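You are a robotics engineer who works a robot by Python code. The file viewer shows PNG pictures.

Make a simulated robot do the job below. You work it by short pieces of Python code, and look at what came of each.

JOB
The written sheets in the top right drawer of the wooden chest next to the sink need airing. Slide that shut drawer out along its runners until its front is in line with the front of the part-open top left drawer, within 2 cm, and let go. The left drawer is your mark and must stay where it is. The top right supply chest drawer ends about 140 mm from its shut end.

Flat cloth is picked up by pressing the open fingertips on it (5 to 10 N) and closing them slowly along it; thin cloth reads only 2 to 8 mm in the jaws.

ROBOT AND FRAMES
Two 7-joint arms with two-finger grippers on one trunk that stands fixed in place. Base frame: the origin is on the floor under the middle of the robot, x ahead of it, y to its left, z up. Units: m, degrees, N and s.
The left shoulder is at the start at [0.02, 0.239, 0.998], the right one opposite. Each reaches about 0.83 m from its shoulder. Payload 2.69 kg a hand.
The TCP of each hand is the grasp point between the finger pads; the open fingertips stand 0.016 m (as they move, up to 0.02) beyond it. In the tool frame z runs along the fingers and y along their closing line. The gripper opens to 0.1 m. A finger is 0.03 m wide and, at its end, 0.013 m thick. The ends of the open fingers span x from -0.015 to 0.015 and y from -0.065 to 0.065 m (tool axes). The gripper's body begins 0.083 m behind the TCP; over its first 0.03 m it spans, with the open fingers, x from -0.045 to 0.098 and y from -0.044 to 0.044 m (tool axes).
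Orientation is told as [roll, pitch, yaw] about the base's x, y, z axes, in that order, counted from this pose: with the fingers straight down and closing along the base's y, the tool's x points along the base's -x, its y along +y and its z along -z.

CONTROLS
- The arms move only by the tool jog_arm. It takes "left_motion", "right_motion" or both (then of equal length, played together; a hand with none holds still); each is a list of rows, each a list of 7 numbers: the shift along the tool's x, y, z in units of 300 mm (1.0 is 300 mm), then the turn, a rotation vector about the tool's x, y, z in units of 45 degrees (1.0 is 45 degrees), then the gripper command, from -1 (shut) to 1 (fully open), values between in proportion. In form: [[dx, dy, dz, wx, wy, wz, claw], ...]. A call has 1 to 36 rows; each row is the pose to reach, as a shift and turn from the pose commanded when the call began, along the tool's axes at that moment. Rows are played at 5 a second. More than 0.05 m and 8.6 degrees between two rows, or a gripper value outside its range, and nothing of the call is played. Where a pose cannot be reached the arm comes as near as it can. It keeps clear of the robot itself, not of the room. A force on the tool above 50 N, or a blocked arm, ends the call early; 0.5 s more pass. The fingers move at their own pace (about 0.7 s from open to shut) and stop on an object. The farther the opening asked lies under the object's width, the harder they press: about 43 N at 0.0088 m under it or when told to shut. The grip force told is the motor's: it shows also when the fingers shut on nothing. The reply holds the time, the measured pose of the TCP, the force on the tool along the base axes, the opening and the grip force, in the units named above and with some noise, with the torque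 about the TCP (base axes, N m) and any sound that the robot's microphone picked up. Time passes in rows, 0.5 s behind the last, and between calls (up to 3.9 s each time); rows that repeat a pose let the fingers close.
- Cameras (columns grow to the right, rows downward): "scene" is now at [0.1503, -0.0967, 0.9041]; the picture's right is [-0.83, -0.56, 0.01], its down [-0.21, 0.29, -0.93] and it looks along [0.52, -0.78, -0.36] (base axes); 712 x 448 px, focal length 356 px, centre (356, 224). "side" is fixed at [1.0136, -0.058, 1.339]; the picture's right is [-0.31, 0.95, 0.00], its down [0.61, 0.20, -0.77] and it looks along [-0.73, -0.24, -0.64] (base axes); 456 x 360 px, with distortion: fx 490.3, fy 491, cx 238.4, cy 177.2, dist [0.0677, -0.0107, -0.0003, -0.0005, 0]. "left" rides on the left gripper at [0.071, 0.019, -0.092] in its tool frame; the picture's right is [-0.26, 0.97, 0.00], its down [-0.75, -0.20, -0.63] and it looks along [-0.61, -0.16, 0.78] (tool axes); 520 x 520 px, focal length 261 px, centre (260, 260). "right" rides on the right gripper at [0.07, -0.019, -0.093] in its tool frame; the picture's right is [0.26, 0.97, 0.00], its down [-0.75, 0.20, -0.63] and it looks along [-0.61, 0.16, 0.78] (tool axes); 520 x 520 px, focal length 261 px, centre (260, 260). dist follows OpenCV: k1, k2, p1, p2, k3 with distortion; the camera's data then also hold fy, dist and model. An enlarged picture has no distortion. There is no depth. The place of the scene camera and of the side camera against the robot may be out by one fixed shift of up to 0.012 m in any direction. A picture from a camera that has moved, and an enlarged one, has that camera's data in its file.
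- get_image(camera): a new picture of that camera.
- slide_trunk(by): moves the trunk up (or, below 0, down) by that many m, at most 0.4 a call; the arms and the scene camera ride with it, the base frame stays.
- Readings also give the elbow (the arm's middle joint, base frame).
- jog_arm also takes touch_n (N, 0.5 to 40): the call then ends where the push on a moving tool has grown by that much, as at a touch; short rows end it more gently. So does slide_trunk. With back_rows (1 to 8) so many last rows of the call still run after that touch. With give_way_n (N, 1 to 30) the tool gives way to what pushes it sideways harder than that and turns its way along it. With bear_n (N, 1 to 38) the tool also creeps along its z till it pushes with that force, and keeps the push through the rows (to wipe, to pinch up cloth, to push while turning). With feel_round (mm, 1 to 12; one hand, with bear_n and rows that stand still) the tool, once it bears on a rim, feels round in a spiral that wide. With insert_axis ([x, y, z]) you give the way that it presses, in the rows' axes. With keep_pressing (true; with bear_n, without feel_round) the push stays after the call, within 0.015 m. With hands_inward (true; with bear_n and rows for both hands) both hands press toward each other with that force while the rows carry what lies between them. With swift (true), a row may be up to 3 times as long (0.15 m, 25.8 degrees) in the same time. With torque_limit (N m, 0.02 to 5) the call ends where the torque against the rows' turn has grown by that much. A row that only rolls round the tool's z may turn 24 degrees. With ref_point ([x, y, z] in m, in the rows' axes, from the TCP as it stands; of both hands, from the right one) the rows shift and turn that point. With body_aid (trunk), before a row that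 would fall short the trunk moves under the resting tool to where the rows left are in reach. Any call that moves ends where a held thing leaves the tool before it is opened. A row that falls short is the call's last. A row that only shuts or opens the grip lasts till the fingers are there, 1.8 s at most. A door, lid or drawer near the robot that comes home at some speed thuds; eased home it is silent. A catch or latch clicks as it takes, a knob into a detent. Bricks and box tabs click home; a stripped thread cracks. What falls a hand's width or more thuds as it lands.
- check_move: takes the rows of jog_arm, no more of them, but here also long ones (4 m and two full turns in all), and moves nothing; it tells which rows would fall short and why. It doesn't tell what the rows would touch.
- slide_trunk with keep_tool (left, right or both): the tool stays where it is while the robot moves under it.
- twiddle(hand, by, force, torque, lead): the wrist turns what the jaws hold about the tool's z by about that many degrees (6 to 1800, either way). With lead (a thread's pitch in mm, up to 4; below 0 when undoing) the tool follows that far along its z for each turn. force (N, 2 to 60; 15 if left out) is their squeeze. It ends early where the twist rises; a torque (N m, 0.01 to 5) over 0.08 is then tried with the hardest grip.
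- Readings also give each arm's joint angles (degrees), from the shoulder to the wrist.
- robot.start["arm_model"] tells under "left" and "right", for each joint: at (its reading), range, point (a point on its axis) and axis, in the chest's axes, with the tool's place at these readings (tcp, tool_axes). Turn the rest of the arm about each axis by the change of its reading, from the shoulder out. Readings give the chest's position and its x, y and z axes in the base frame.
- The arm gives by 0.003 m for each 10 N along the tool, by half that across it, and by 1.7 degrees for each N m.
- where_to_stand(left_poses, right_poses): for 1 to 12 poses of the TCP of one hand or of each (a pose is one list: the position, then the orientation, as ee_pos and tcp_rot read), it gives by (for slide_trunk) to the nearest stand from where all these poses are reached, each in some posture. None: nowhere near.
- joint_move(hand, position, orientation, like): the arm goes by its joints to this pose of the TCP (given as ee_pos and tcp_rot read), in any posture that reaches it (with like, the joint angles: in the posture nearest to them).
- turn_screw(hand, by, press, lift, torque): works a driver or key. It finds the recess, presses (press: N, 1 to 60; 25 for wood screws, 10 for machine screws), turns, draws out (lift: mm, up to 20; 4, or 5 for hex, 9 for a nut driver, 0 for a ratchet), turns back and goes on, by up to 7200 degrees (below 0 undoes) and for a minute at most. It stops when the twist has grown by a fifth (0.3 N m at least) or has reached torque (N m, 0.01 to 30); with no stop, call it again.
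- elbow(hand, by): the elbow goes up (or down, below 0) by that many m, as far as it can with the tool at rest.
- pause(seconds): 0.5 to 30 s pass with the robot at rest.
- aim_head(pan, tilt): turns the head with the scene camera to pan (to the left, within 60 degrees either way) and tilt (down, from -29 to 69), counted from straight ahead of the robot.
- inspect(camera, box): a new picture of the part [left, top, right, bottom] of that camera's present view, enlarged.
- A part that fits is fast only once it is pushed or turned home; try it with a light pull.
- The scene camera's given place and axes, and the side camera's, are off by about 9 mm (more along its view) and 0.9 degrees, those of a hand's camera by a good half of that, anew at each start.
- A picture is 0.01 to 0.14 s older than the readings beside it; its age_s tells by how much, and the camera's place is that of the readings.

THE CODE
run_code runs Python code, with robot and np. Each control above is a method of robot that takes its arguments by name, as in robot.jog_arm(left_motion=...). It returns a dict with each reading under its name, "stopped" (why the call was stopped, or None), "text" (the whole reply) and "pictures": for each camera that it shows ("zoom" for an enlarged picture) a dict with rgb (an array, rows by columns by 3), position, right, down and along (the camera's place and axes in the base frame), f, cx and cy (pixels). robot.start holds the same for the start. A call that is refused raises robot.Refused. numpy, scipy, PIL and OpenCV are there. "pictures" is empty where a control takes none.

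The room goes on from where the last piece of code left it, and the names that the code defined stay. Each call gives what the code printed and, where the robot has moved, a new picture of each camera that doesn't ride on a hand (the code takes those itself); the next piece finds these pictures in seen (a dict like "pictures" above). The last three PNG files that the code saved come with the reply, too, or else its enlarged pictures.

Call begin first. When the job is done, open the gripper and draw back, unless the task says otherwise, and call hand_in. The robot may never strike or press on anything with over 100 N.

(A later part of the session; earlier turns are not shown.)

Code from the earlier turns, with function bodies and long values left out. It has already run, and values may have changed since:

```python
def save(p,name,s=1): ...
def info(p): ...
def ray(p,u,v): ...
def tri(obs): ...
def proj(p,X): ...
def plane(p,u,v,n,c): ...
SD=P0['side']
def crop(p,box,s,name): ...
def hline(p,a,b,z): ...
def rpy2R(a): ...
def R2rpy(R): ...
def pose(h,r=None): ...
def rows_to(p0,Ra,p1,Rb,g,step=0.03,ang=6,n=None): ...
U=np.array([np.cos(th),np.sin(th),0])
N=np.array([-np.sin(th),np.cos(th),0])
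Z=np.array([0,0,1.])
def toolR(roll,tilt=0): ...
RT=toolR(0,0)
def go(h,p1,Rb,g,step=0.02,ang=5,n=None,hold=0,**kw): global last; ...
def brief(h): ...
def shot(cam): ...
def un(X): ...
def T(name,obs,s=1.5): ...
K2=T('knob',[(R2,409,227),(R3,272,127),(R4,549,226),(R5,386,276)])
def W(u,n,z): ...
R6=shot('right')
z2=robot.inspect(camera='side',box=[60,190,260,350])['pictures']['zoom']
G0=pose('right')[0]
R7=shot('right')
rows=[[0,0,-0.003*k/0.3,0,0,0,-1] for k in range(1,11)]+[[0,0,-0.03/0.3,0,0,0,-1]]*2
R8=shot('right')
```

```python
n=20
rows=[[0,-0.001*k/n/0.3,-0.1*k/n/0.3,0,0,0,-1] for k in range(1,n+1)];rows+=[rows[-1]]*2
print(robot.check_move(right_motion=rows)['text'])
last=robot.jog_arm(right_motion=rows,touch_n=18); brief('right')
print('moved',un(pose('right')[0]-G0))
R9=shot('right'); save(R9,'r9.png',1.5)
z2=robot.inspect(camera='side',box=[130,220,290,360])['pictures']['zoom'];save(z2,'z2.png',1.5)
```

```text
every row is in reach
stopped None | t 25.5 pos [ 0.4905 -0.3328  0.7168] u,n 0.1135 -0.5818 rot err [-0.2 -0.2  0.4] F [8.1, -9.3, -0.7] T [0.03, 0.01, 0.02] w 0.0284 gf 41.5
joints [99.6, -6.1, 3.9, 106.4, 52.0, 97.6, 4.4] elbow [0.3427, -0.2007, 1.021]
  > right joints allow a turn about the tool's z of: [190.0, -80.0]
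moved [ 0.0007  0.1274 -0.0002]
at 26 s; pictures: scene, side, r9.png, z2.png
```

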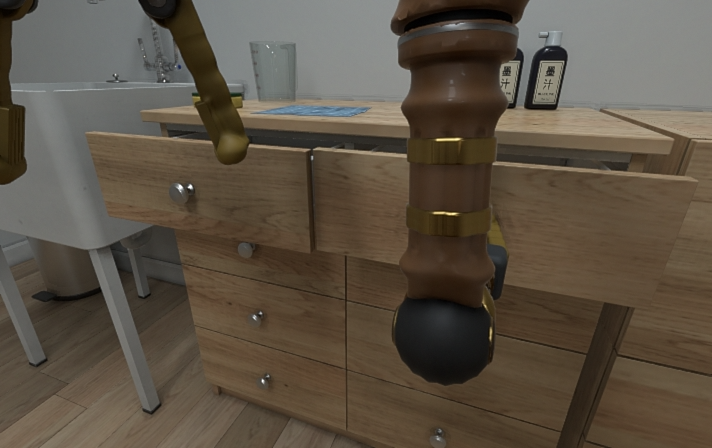

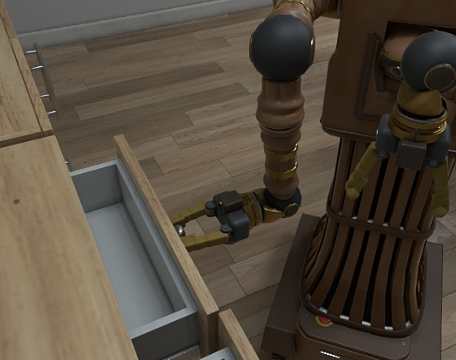

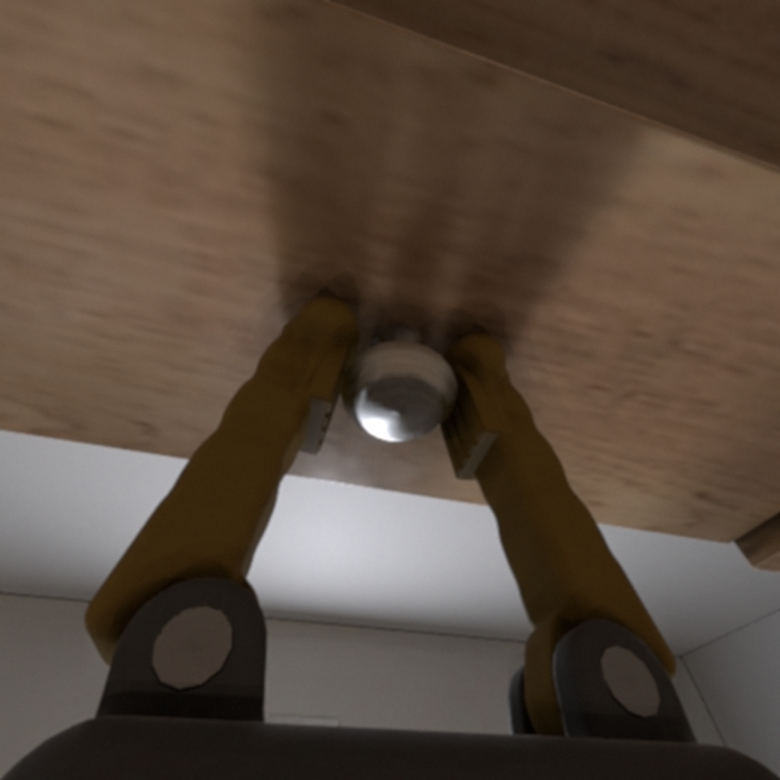

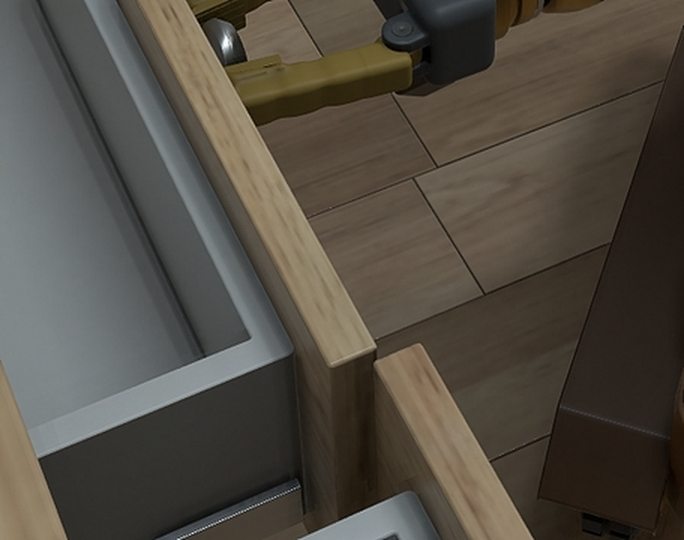

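```python
a=un(plane(z2,375/1.5,347/1.5,Z,0.80));b=un(plane(z2,419/1.5,343/1.5,Z,0.80));print(a,b,b-a)
gap=(b-a)[1]
assert 0.005<gap<0.02
n=6
rows=[[0,0,-gap*k/n/0.3,0,0,0,-1] for k in range(1,n+1)];rows+=[rows[-1]]*3
last=robot.jog_arm(right_motion=rows,touch_n=18); brief('right')
print('moved',un(pose('right')[0]-G0))
z3=robot.inspect(camera='side',box=[170,260,280,350])['pictures']['zoom'];save(z3,'z3.png',1.5)
```

```text
[ 0.3245 -0.6076  0.8   ] [ 0.3297 -0.5937  0.8   ] [0.0051 0.0138 0.    ]
stopped None | t 27.5 pos [ 0.4824 -0.3242  0.7179] u,n 0.1139 -0.57 rot err [-0.2 -0.2  0.3] F [7.8, -9.5, 0.6] T [-0.03, -0.02, 0.08] w 0.0284 gf 41.0
joints [99.4, -7.0, 5.1, 107.8, 53.4, 99.3, 5.2] elbow [0.3397, -0.1938, 1.0182]
  > right joints allow a turn about the tool's z of: [190.0, -70.0]
moved [0.001  0.1392 0.0009]
at 28 s; pictures: scene, side, z3.png
```

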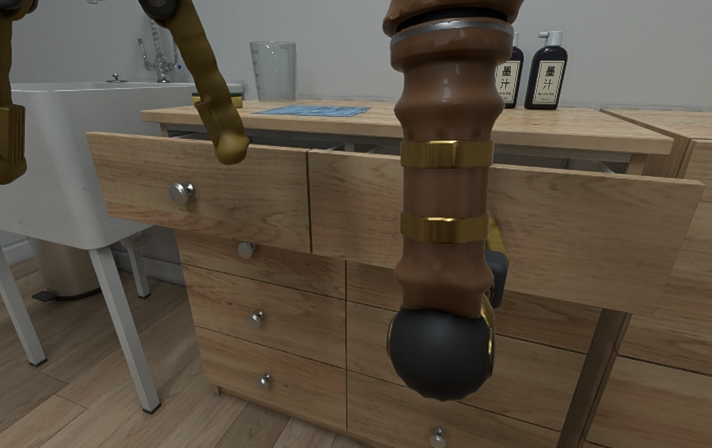

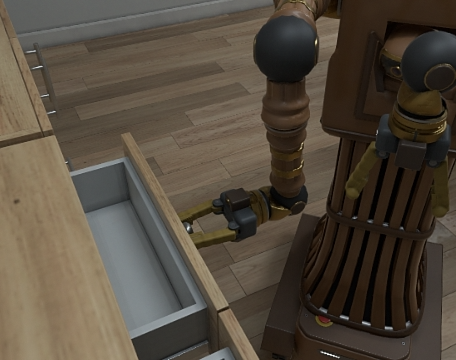

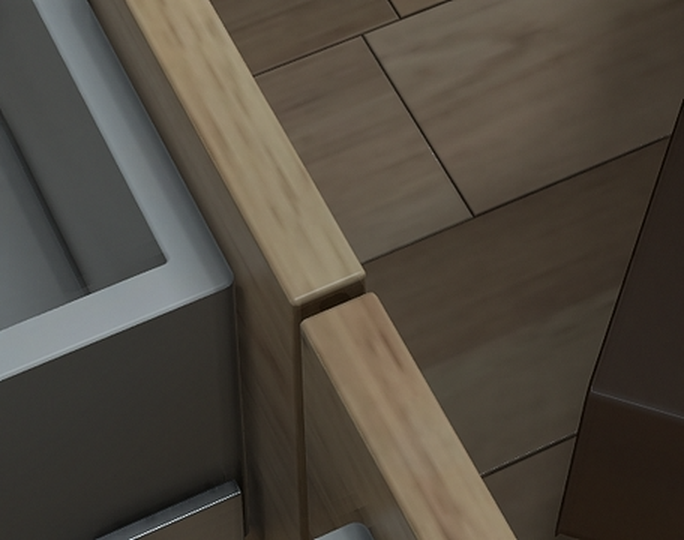

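```python
d=0.003/0.3
rows=[[0,0,d/2,0,0,0,-1],[0,0,d,0,0,0,-1],[0,0,d,0,0,0,-1]]+[[0,0,d,0,0,0,g] for g in (-0.6,-0.4,-0.2,0.1,0.4,0.4,0.4)]
last=robot.jog_arm(right_motion=rows); brief('right')
if last['right_grip_width']>0.06:
    p,R=pose('right')
    go('right',p+N*0.05,RT,0.4,step=0.01)
    go('right',p+N*0.09+Z*0.02,RT,1,step=0.01,hold=2)
last=robot.pause(seconds=3); brief('right')
z3=robot.inspect(camera='side',box=[170,260,280,350])['pictures']['zoom'];save(z3,'z3.png',1.5)
R10=shot('right'); save(R10,'r10.png',1.5)
```

```text
stopped None | t 30.0 pos [ 0.4809 -0.3212  0.7175] u,n 0.1149 -0.5668 rot err [ 0.2 -0.3  0.6] F [0.5, -0.3, 0.2] T [0.0, 0.01, 0.0] w 0.07 gf 0.1
joints [99.4, -7.0, 5.4, 108.1, 53.3, 99.3, 5.5] elbow [0.3397, -0.1938, 1.0182]
  > right joints allow a turn about the tool's z of: [190.0, -70.0]
stopped None | t 31.5 pos [ 0.4443 -0.2848  0.7165] u,n 0.1146 -0.5152 rot err [-0.2  0.1 -0. ] F [0.1, 0.4, 0.3] T [-0.01, -0.01, 0.01] w 0.07 gf 0.1
joints [98.5, -10.5, 10.2, 112.0, 59.0, 105.2, 7.6] elbow [0.3366, -0.1749, 1.0135]
  > right joints allow a turn about the tool's z of: [170.0, -60.0]
stopped None | t 32.9 pos [ 0.419  -0.2571  0.7392] u,n 0.1161 -0.4777 rot err [-0.   0.2 -0.2] F [0.3, -0.4, -0.2] T [0.03, 0.02, -0.02] w 0.1001 gf 0.0
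joints [101.3, -12.8, 15.5, 117.4, 64.3, 109.2, 9.1] elbow [0.3339, -0.1593, 1.0311]
  > right joints allow a turn about the tool's z of: [170.0, -50.0]
stopped None | t 35.9 pos [ 0.419  -0.2572  0.7391] u,n 0.1161 -0.4777 rot err [-0.1  0.2 -0.2] F [0.3, 0.2, 0.0] T [0.0, -0.02, -0.02] w 0.1001 gf 0.1
joints [101.3, -12.8, 15.5, 117.4, 64.3, 109.3, 9.1] elbow [0.3297, -0.1619, 1.0268]
at 36 s; pictures: scene, side, z3.png, r10.png
```

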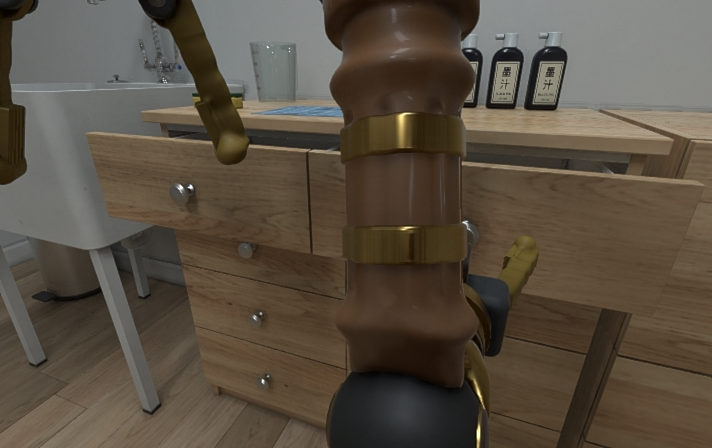

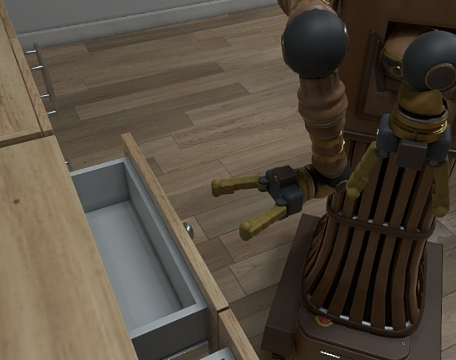

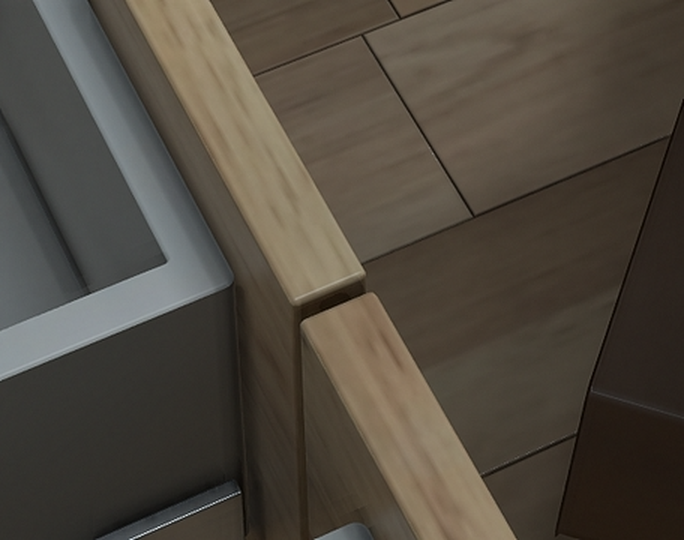

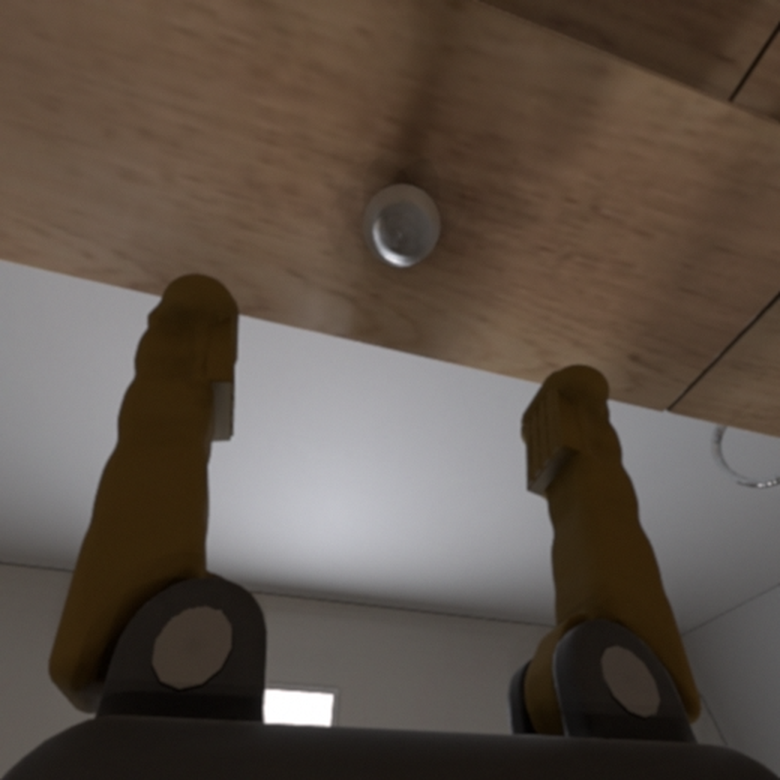

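```python
go('right',W(-0.04,-0.45,0.80),RT,1,step=0.015,hold=2)
last=robot.pause(seconds=3)
z4=robot.inspect(camera='side',box=[170,260,280,350])['pictures']['zoom'];save(z4,'z4.png',1.5)
a=un(plane(z4,366/1.5,275/1.5,Z,0.80));b2=un(plane(z4,375/1.5,292/1.5,Z,0.80));print('right',a,'left',b2,'left before',b)
print('left corner in first side picture',un(plane(SD,229.5,308.5,Z,0.80)))
```

```text
CHECK right hand would fall short: row 12, 13, 14 (row 12: joint 4 at its end (1 is at the shoulder); short by 0.016 m and 0.0 degrees; the last pose is in reach with the trunk moved by 0.05 m; with body_aid the robot looks for a place from which the rows are in reach)
right [ 0.3251 -0.5929  0.8   ] left [ 0.3299 -0.5931  0.8   ] left before [ 0.3297 -0.5937  0.8   ]
left corner in first side picture [ 0.3293 -0.5942  0.8   ]
at 39 s; pictures: scene, side, z4.png
```

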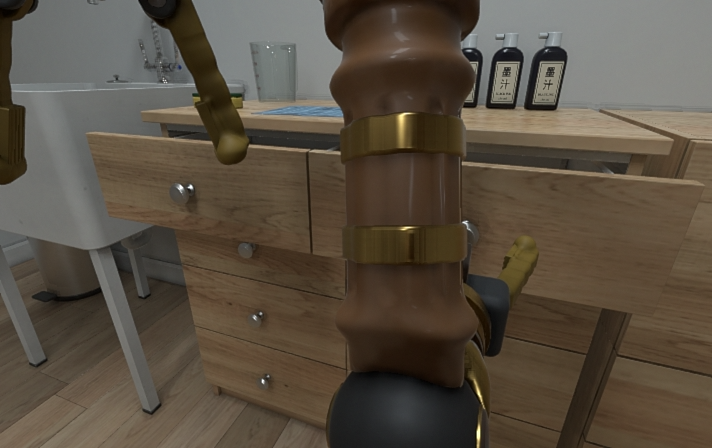

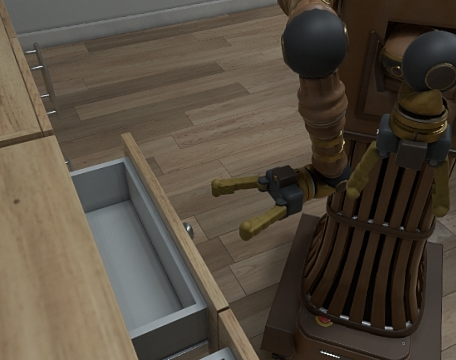

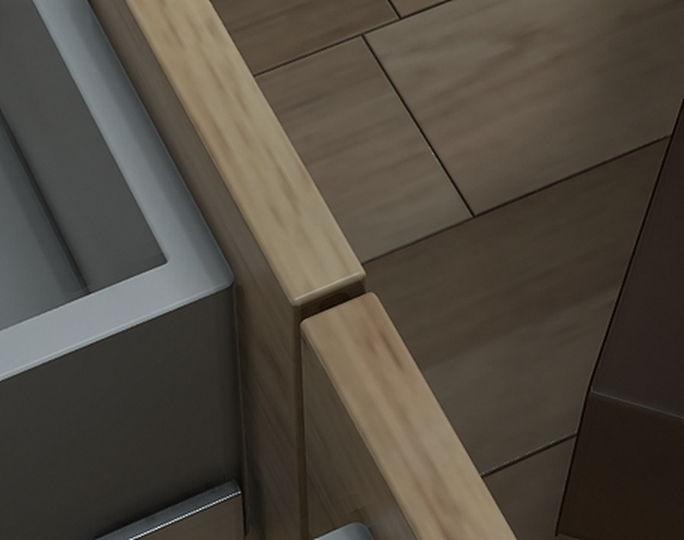

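Request:
hand_in()

```text
Handed in.
```

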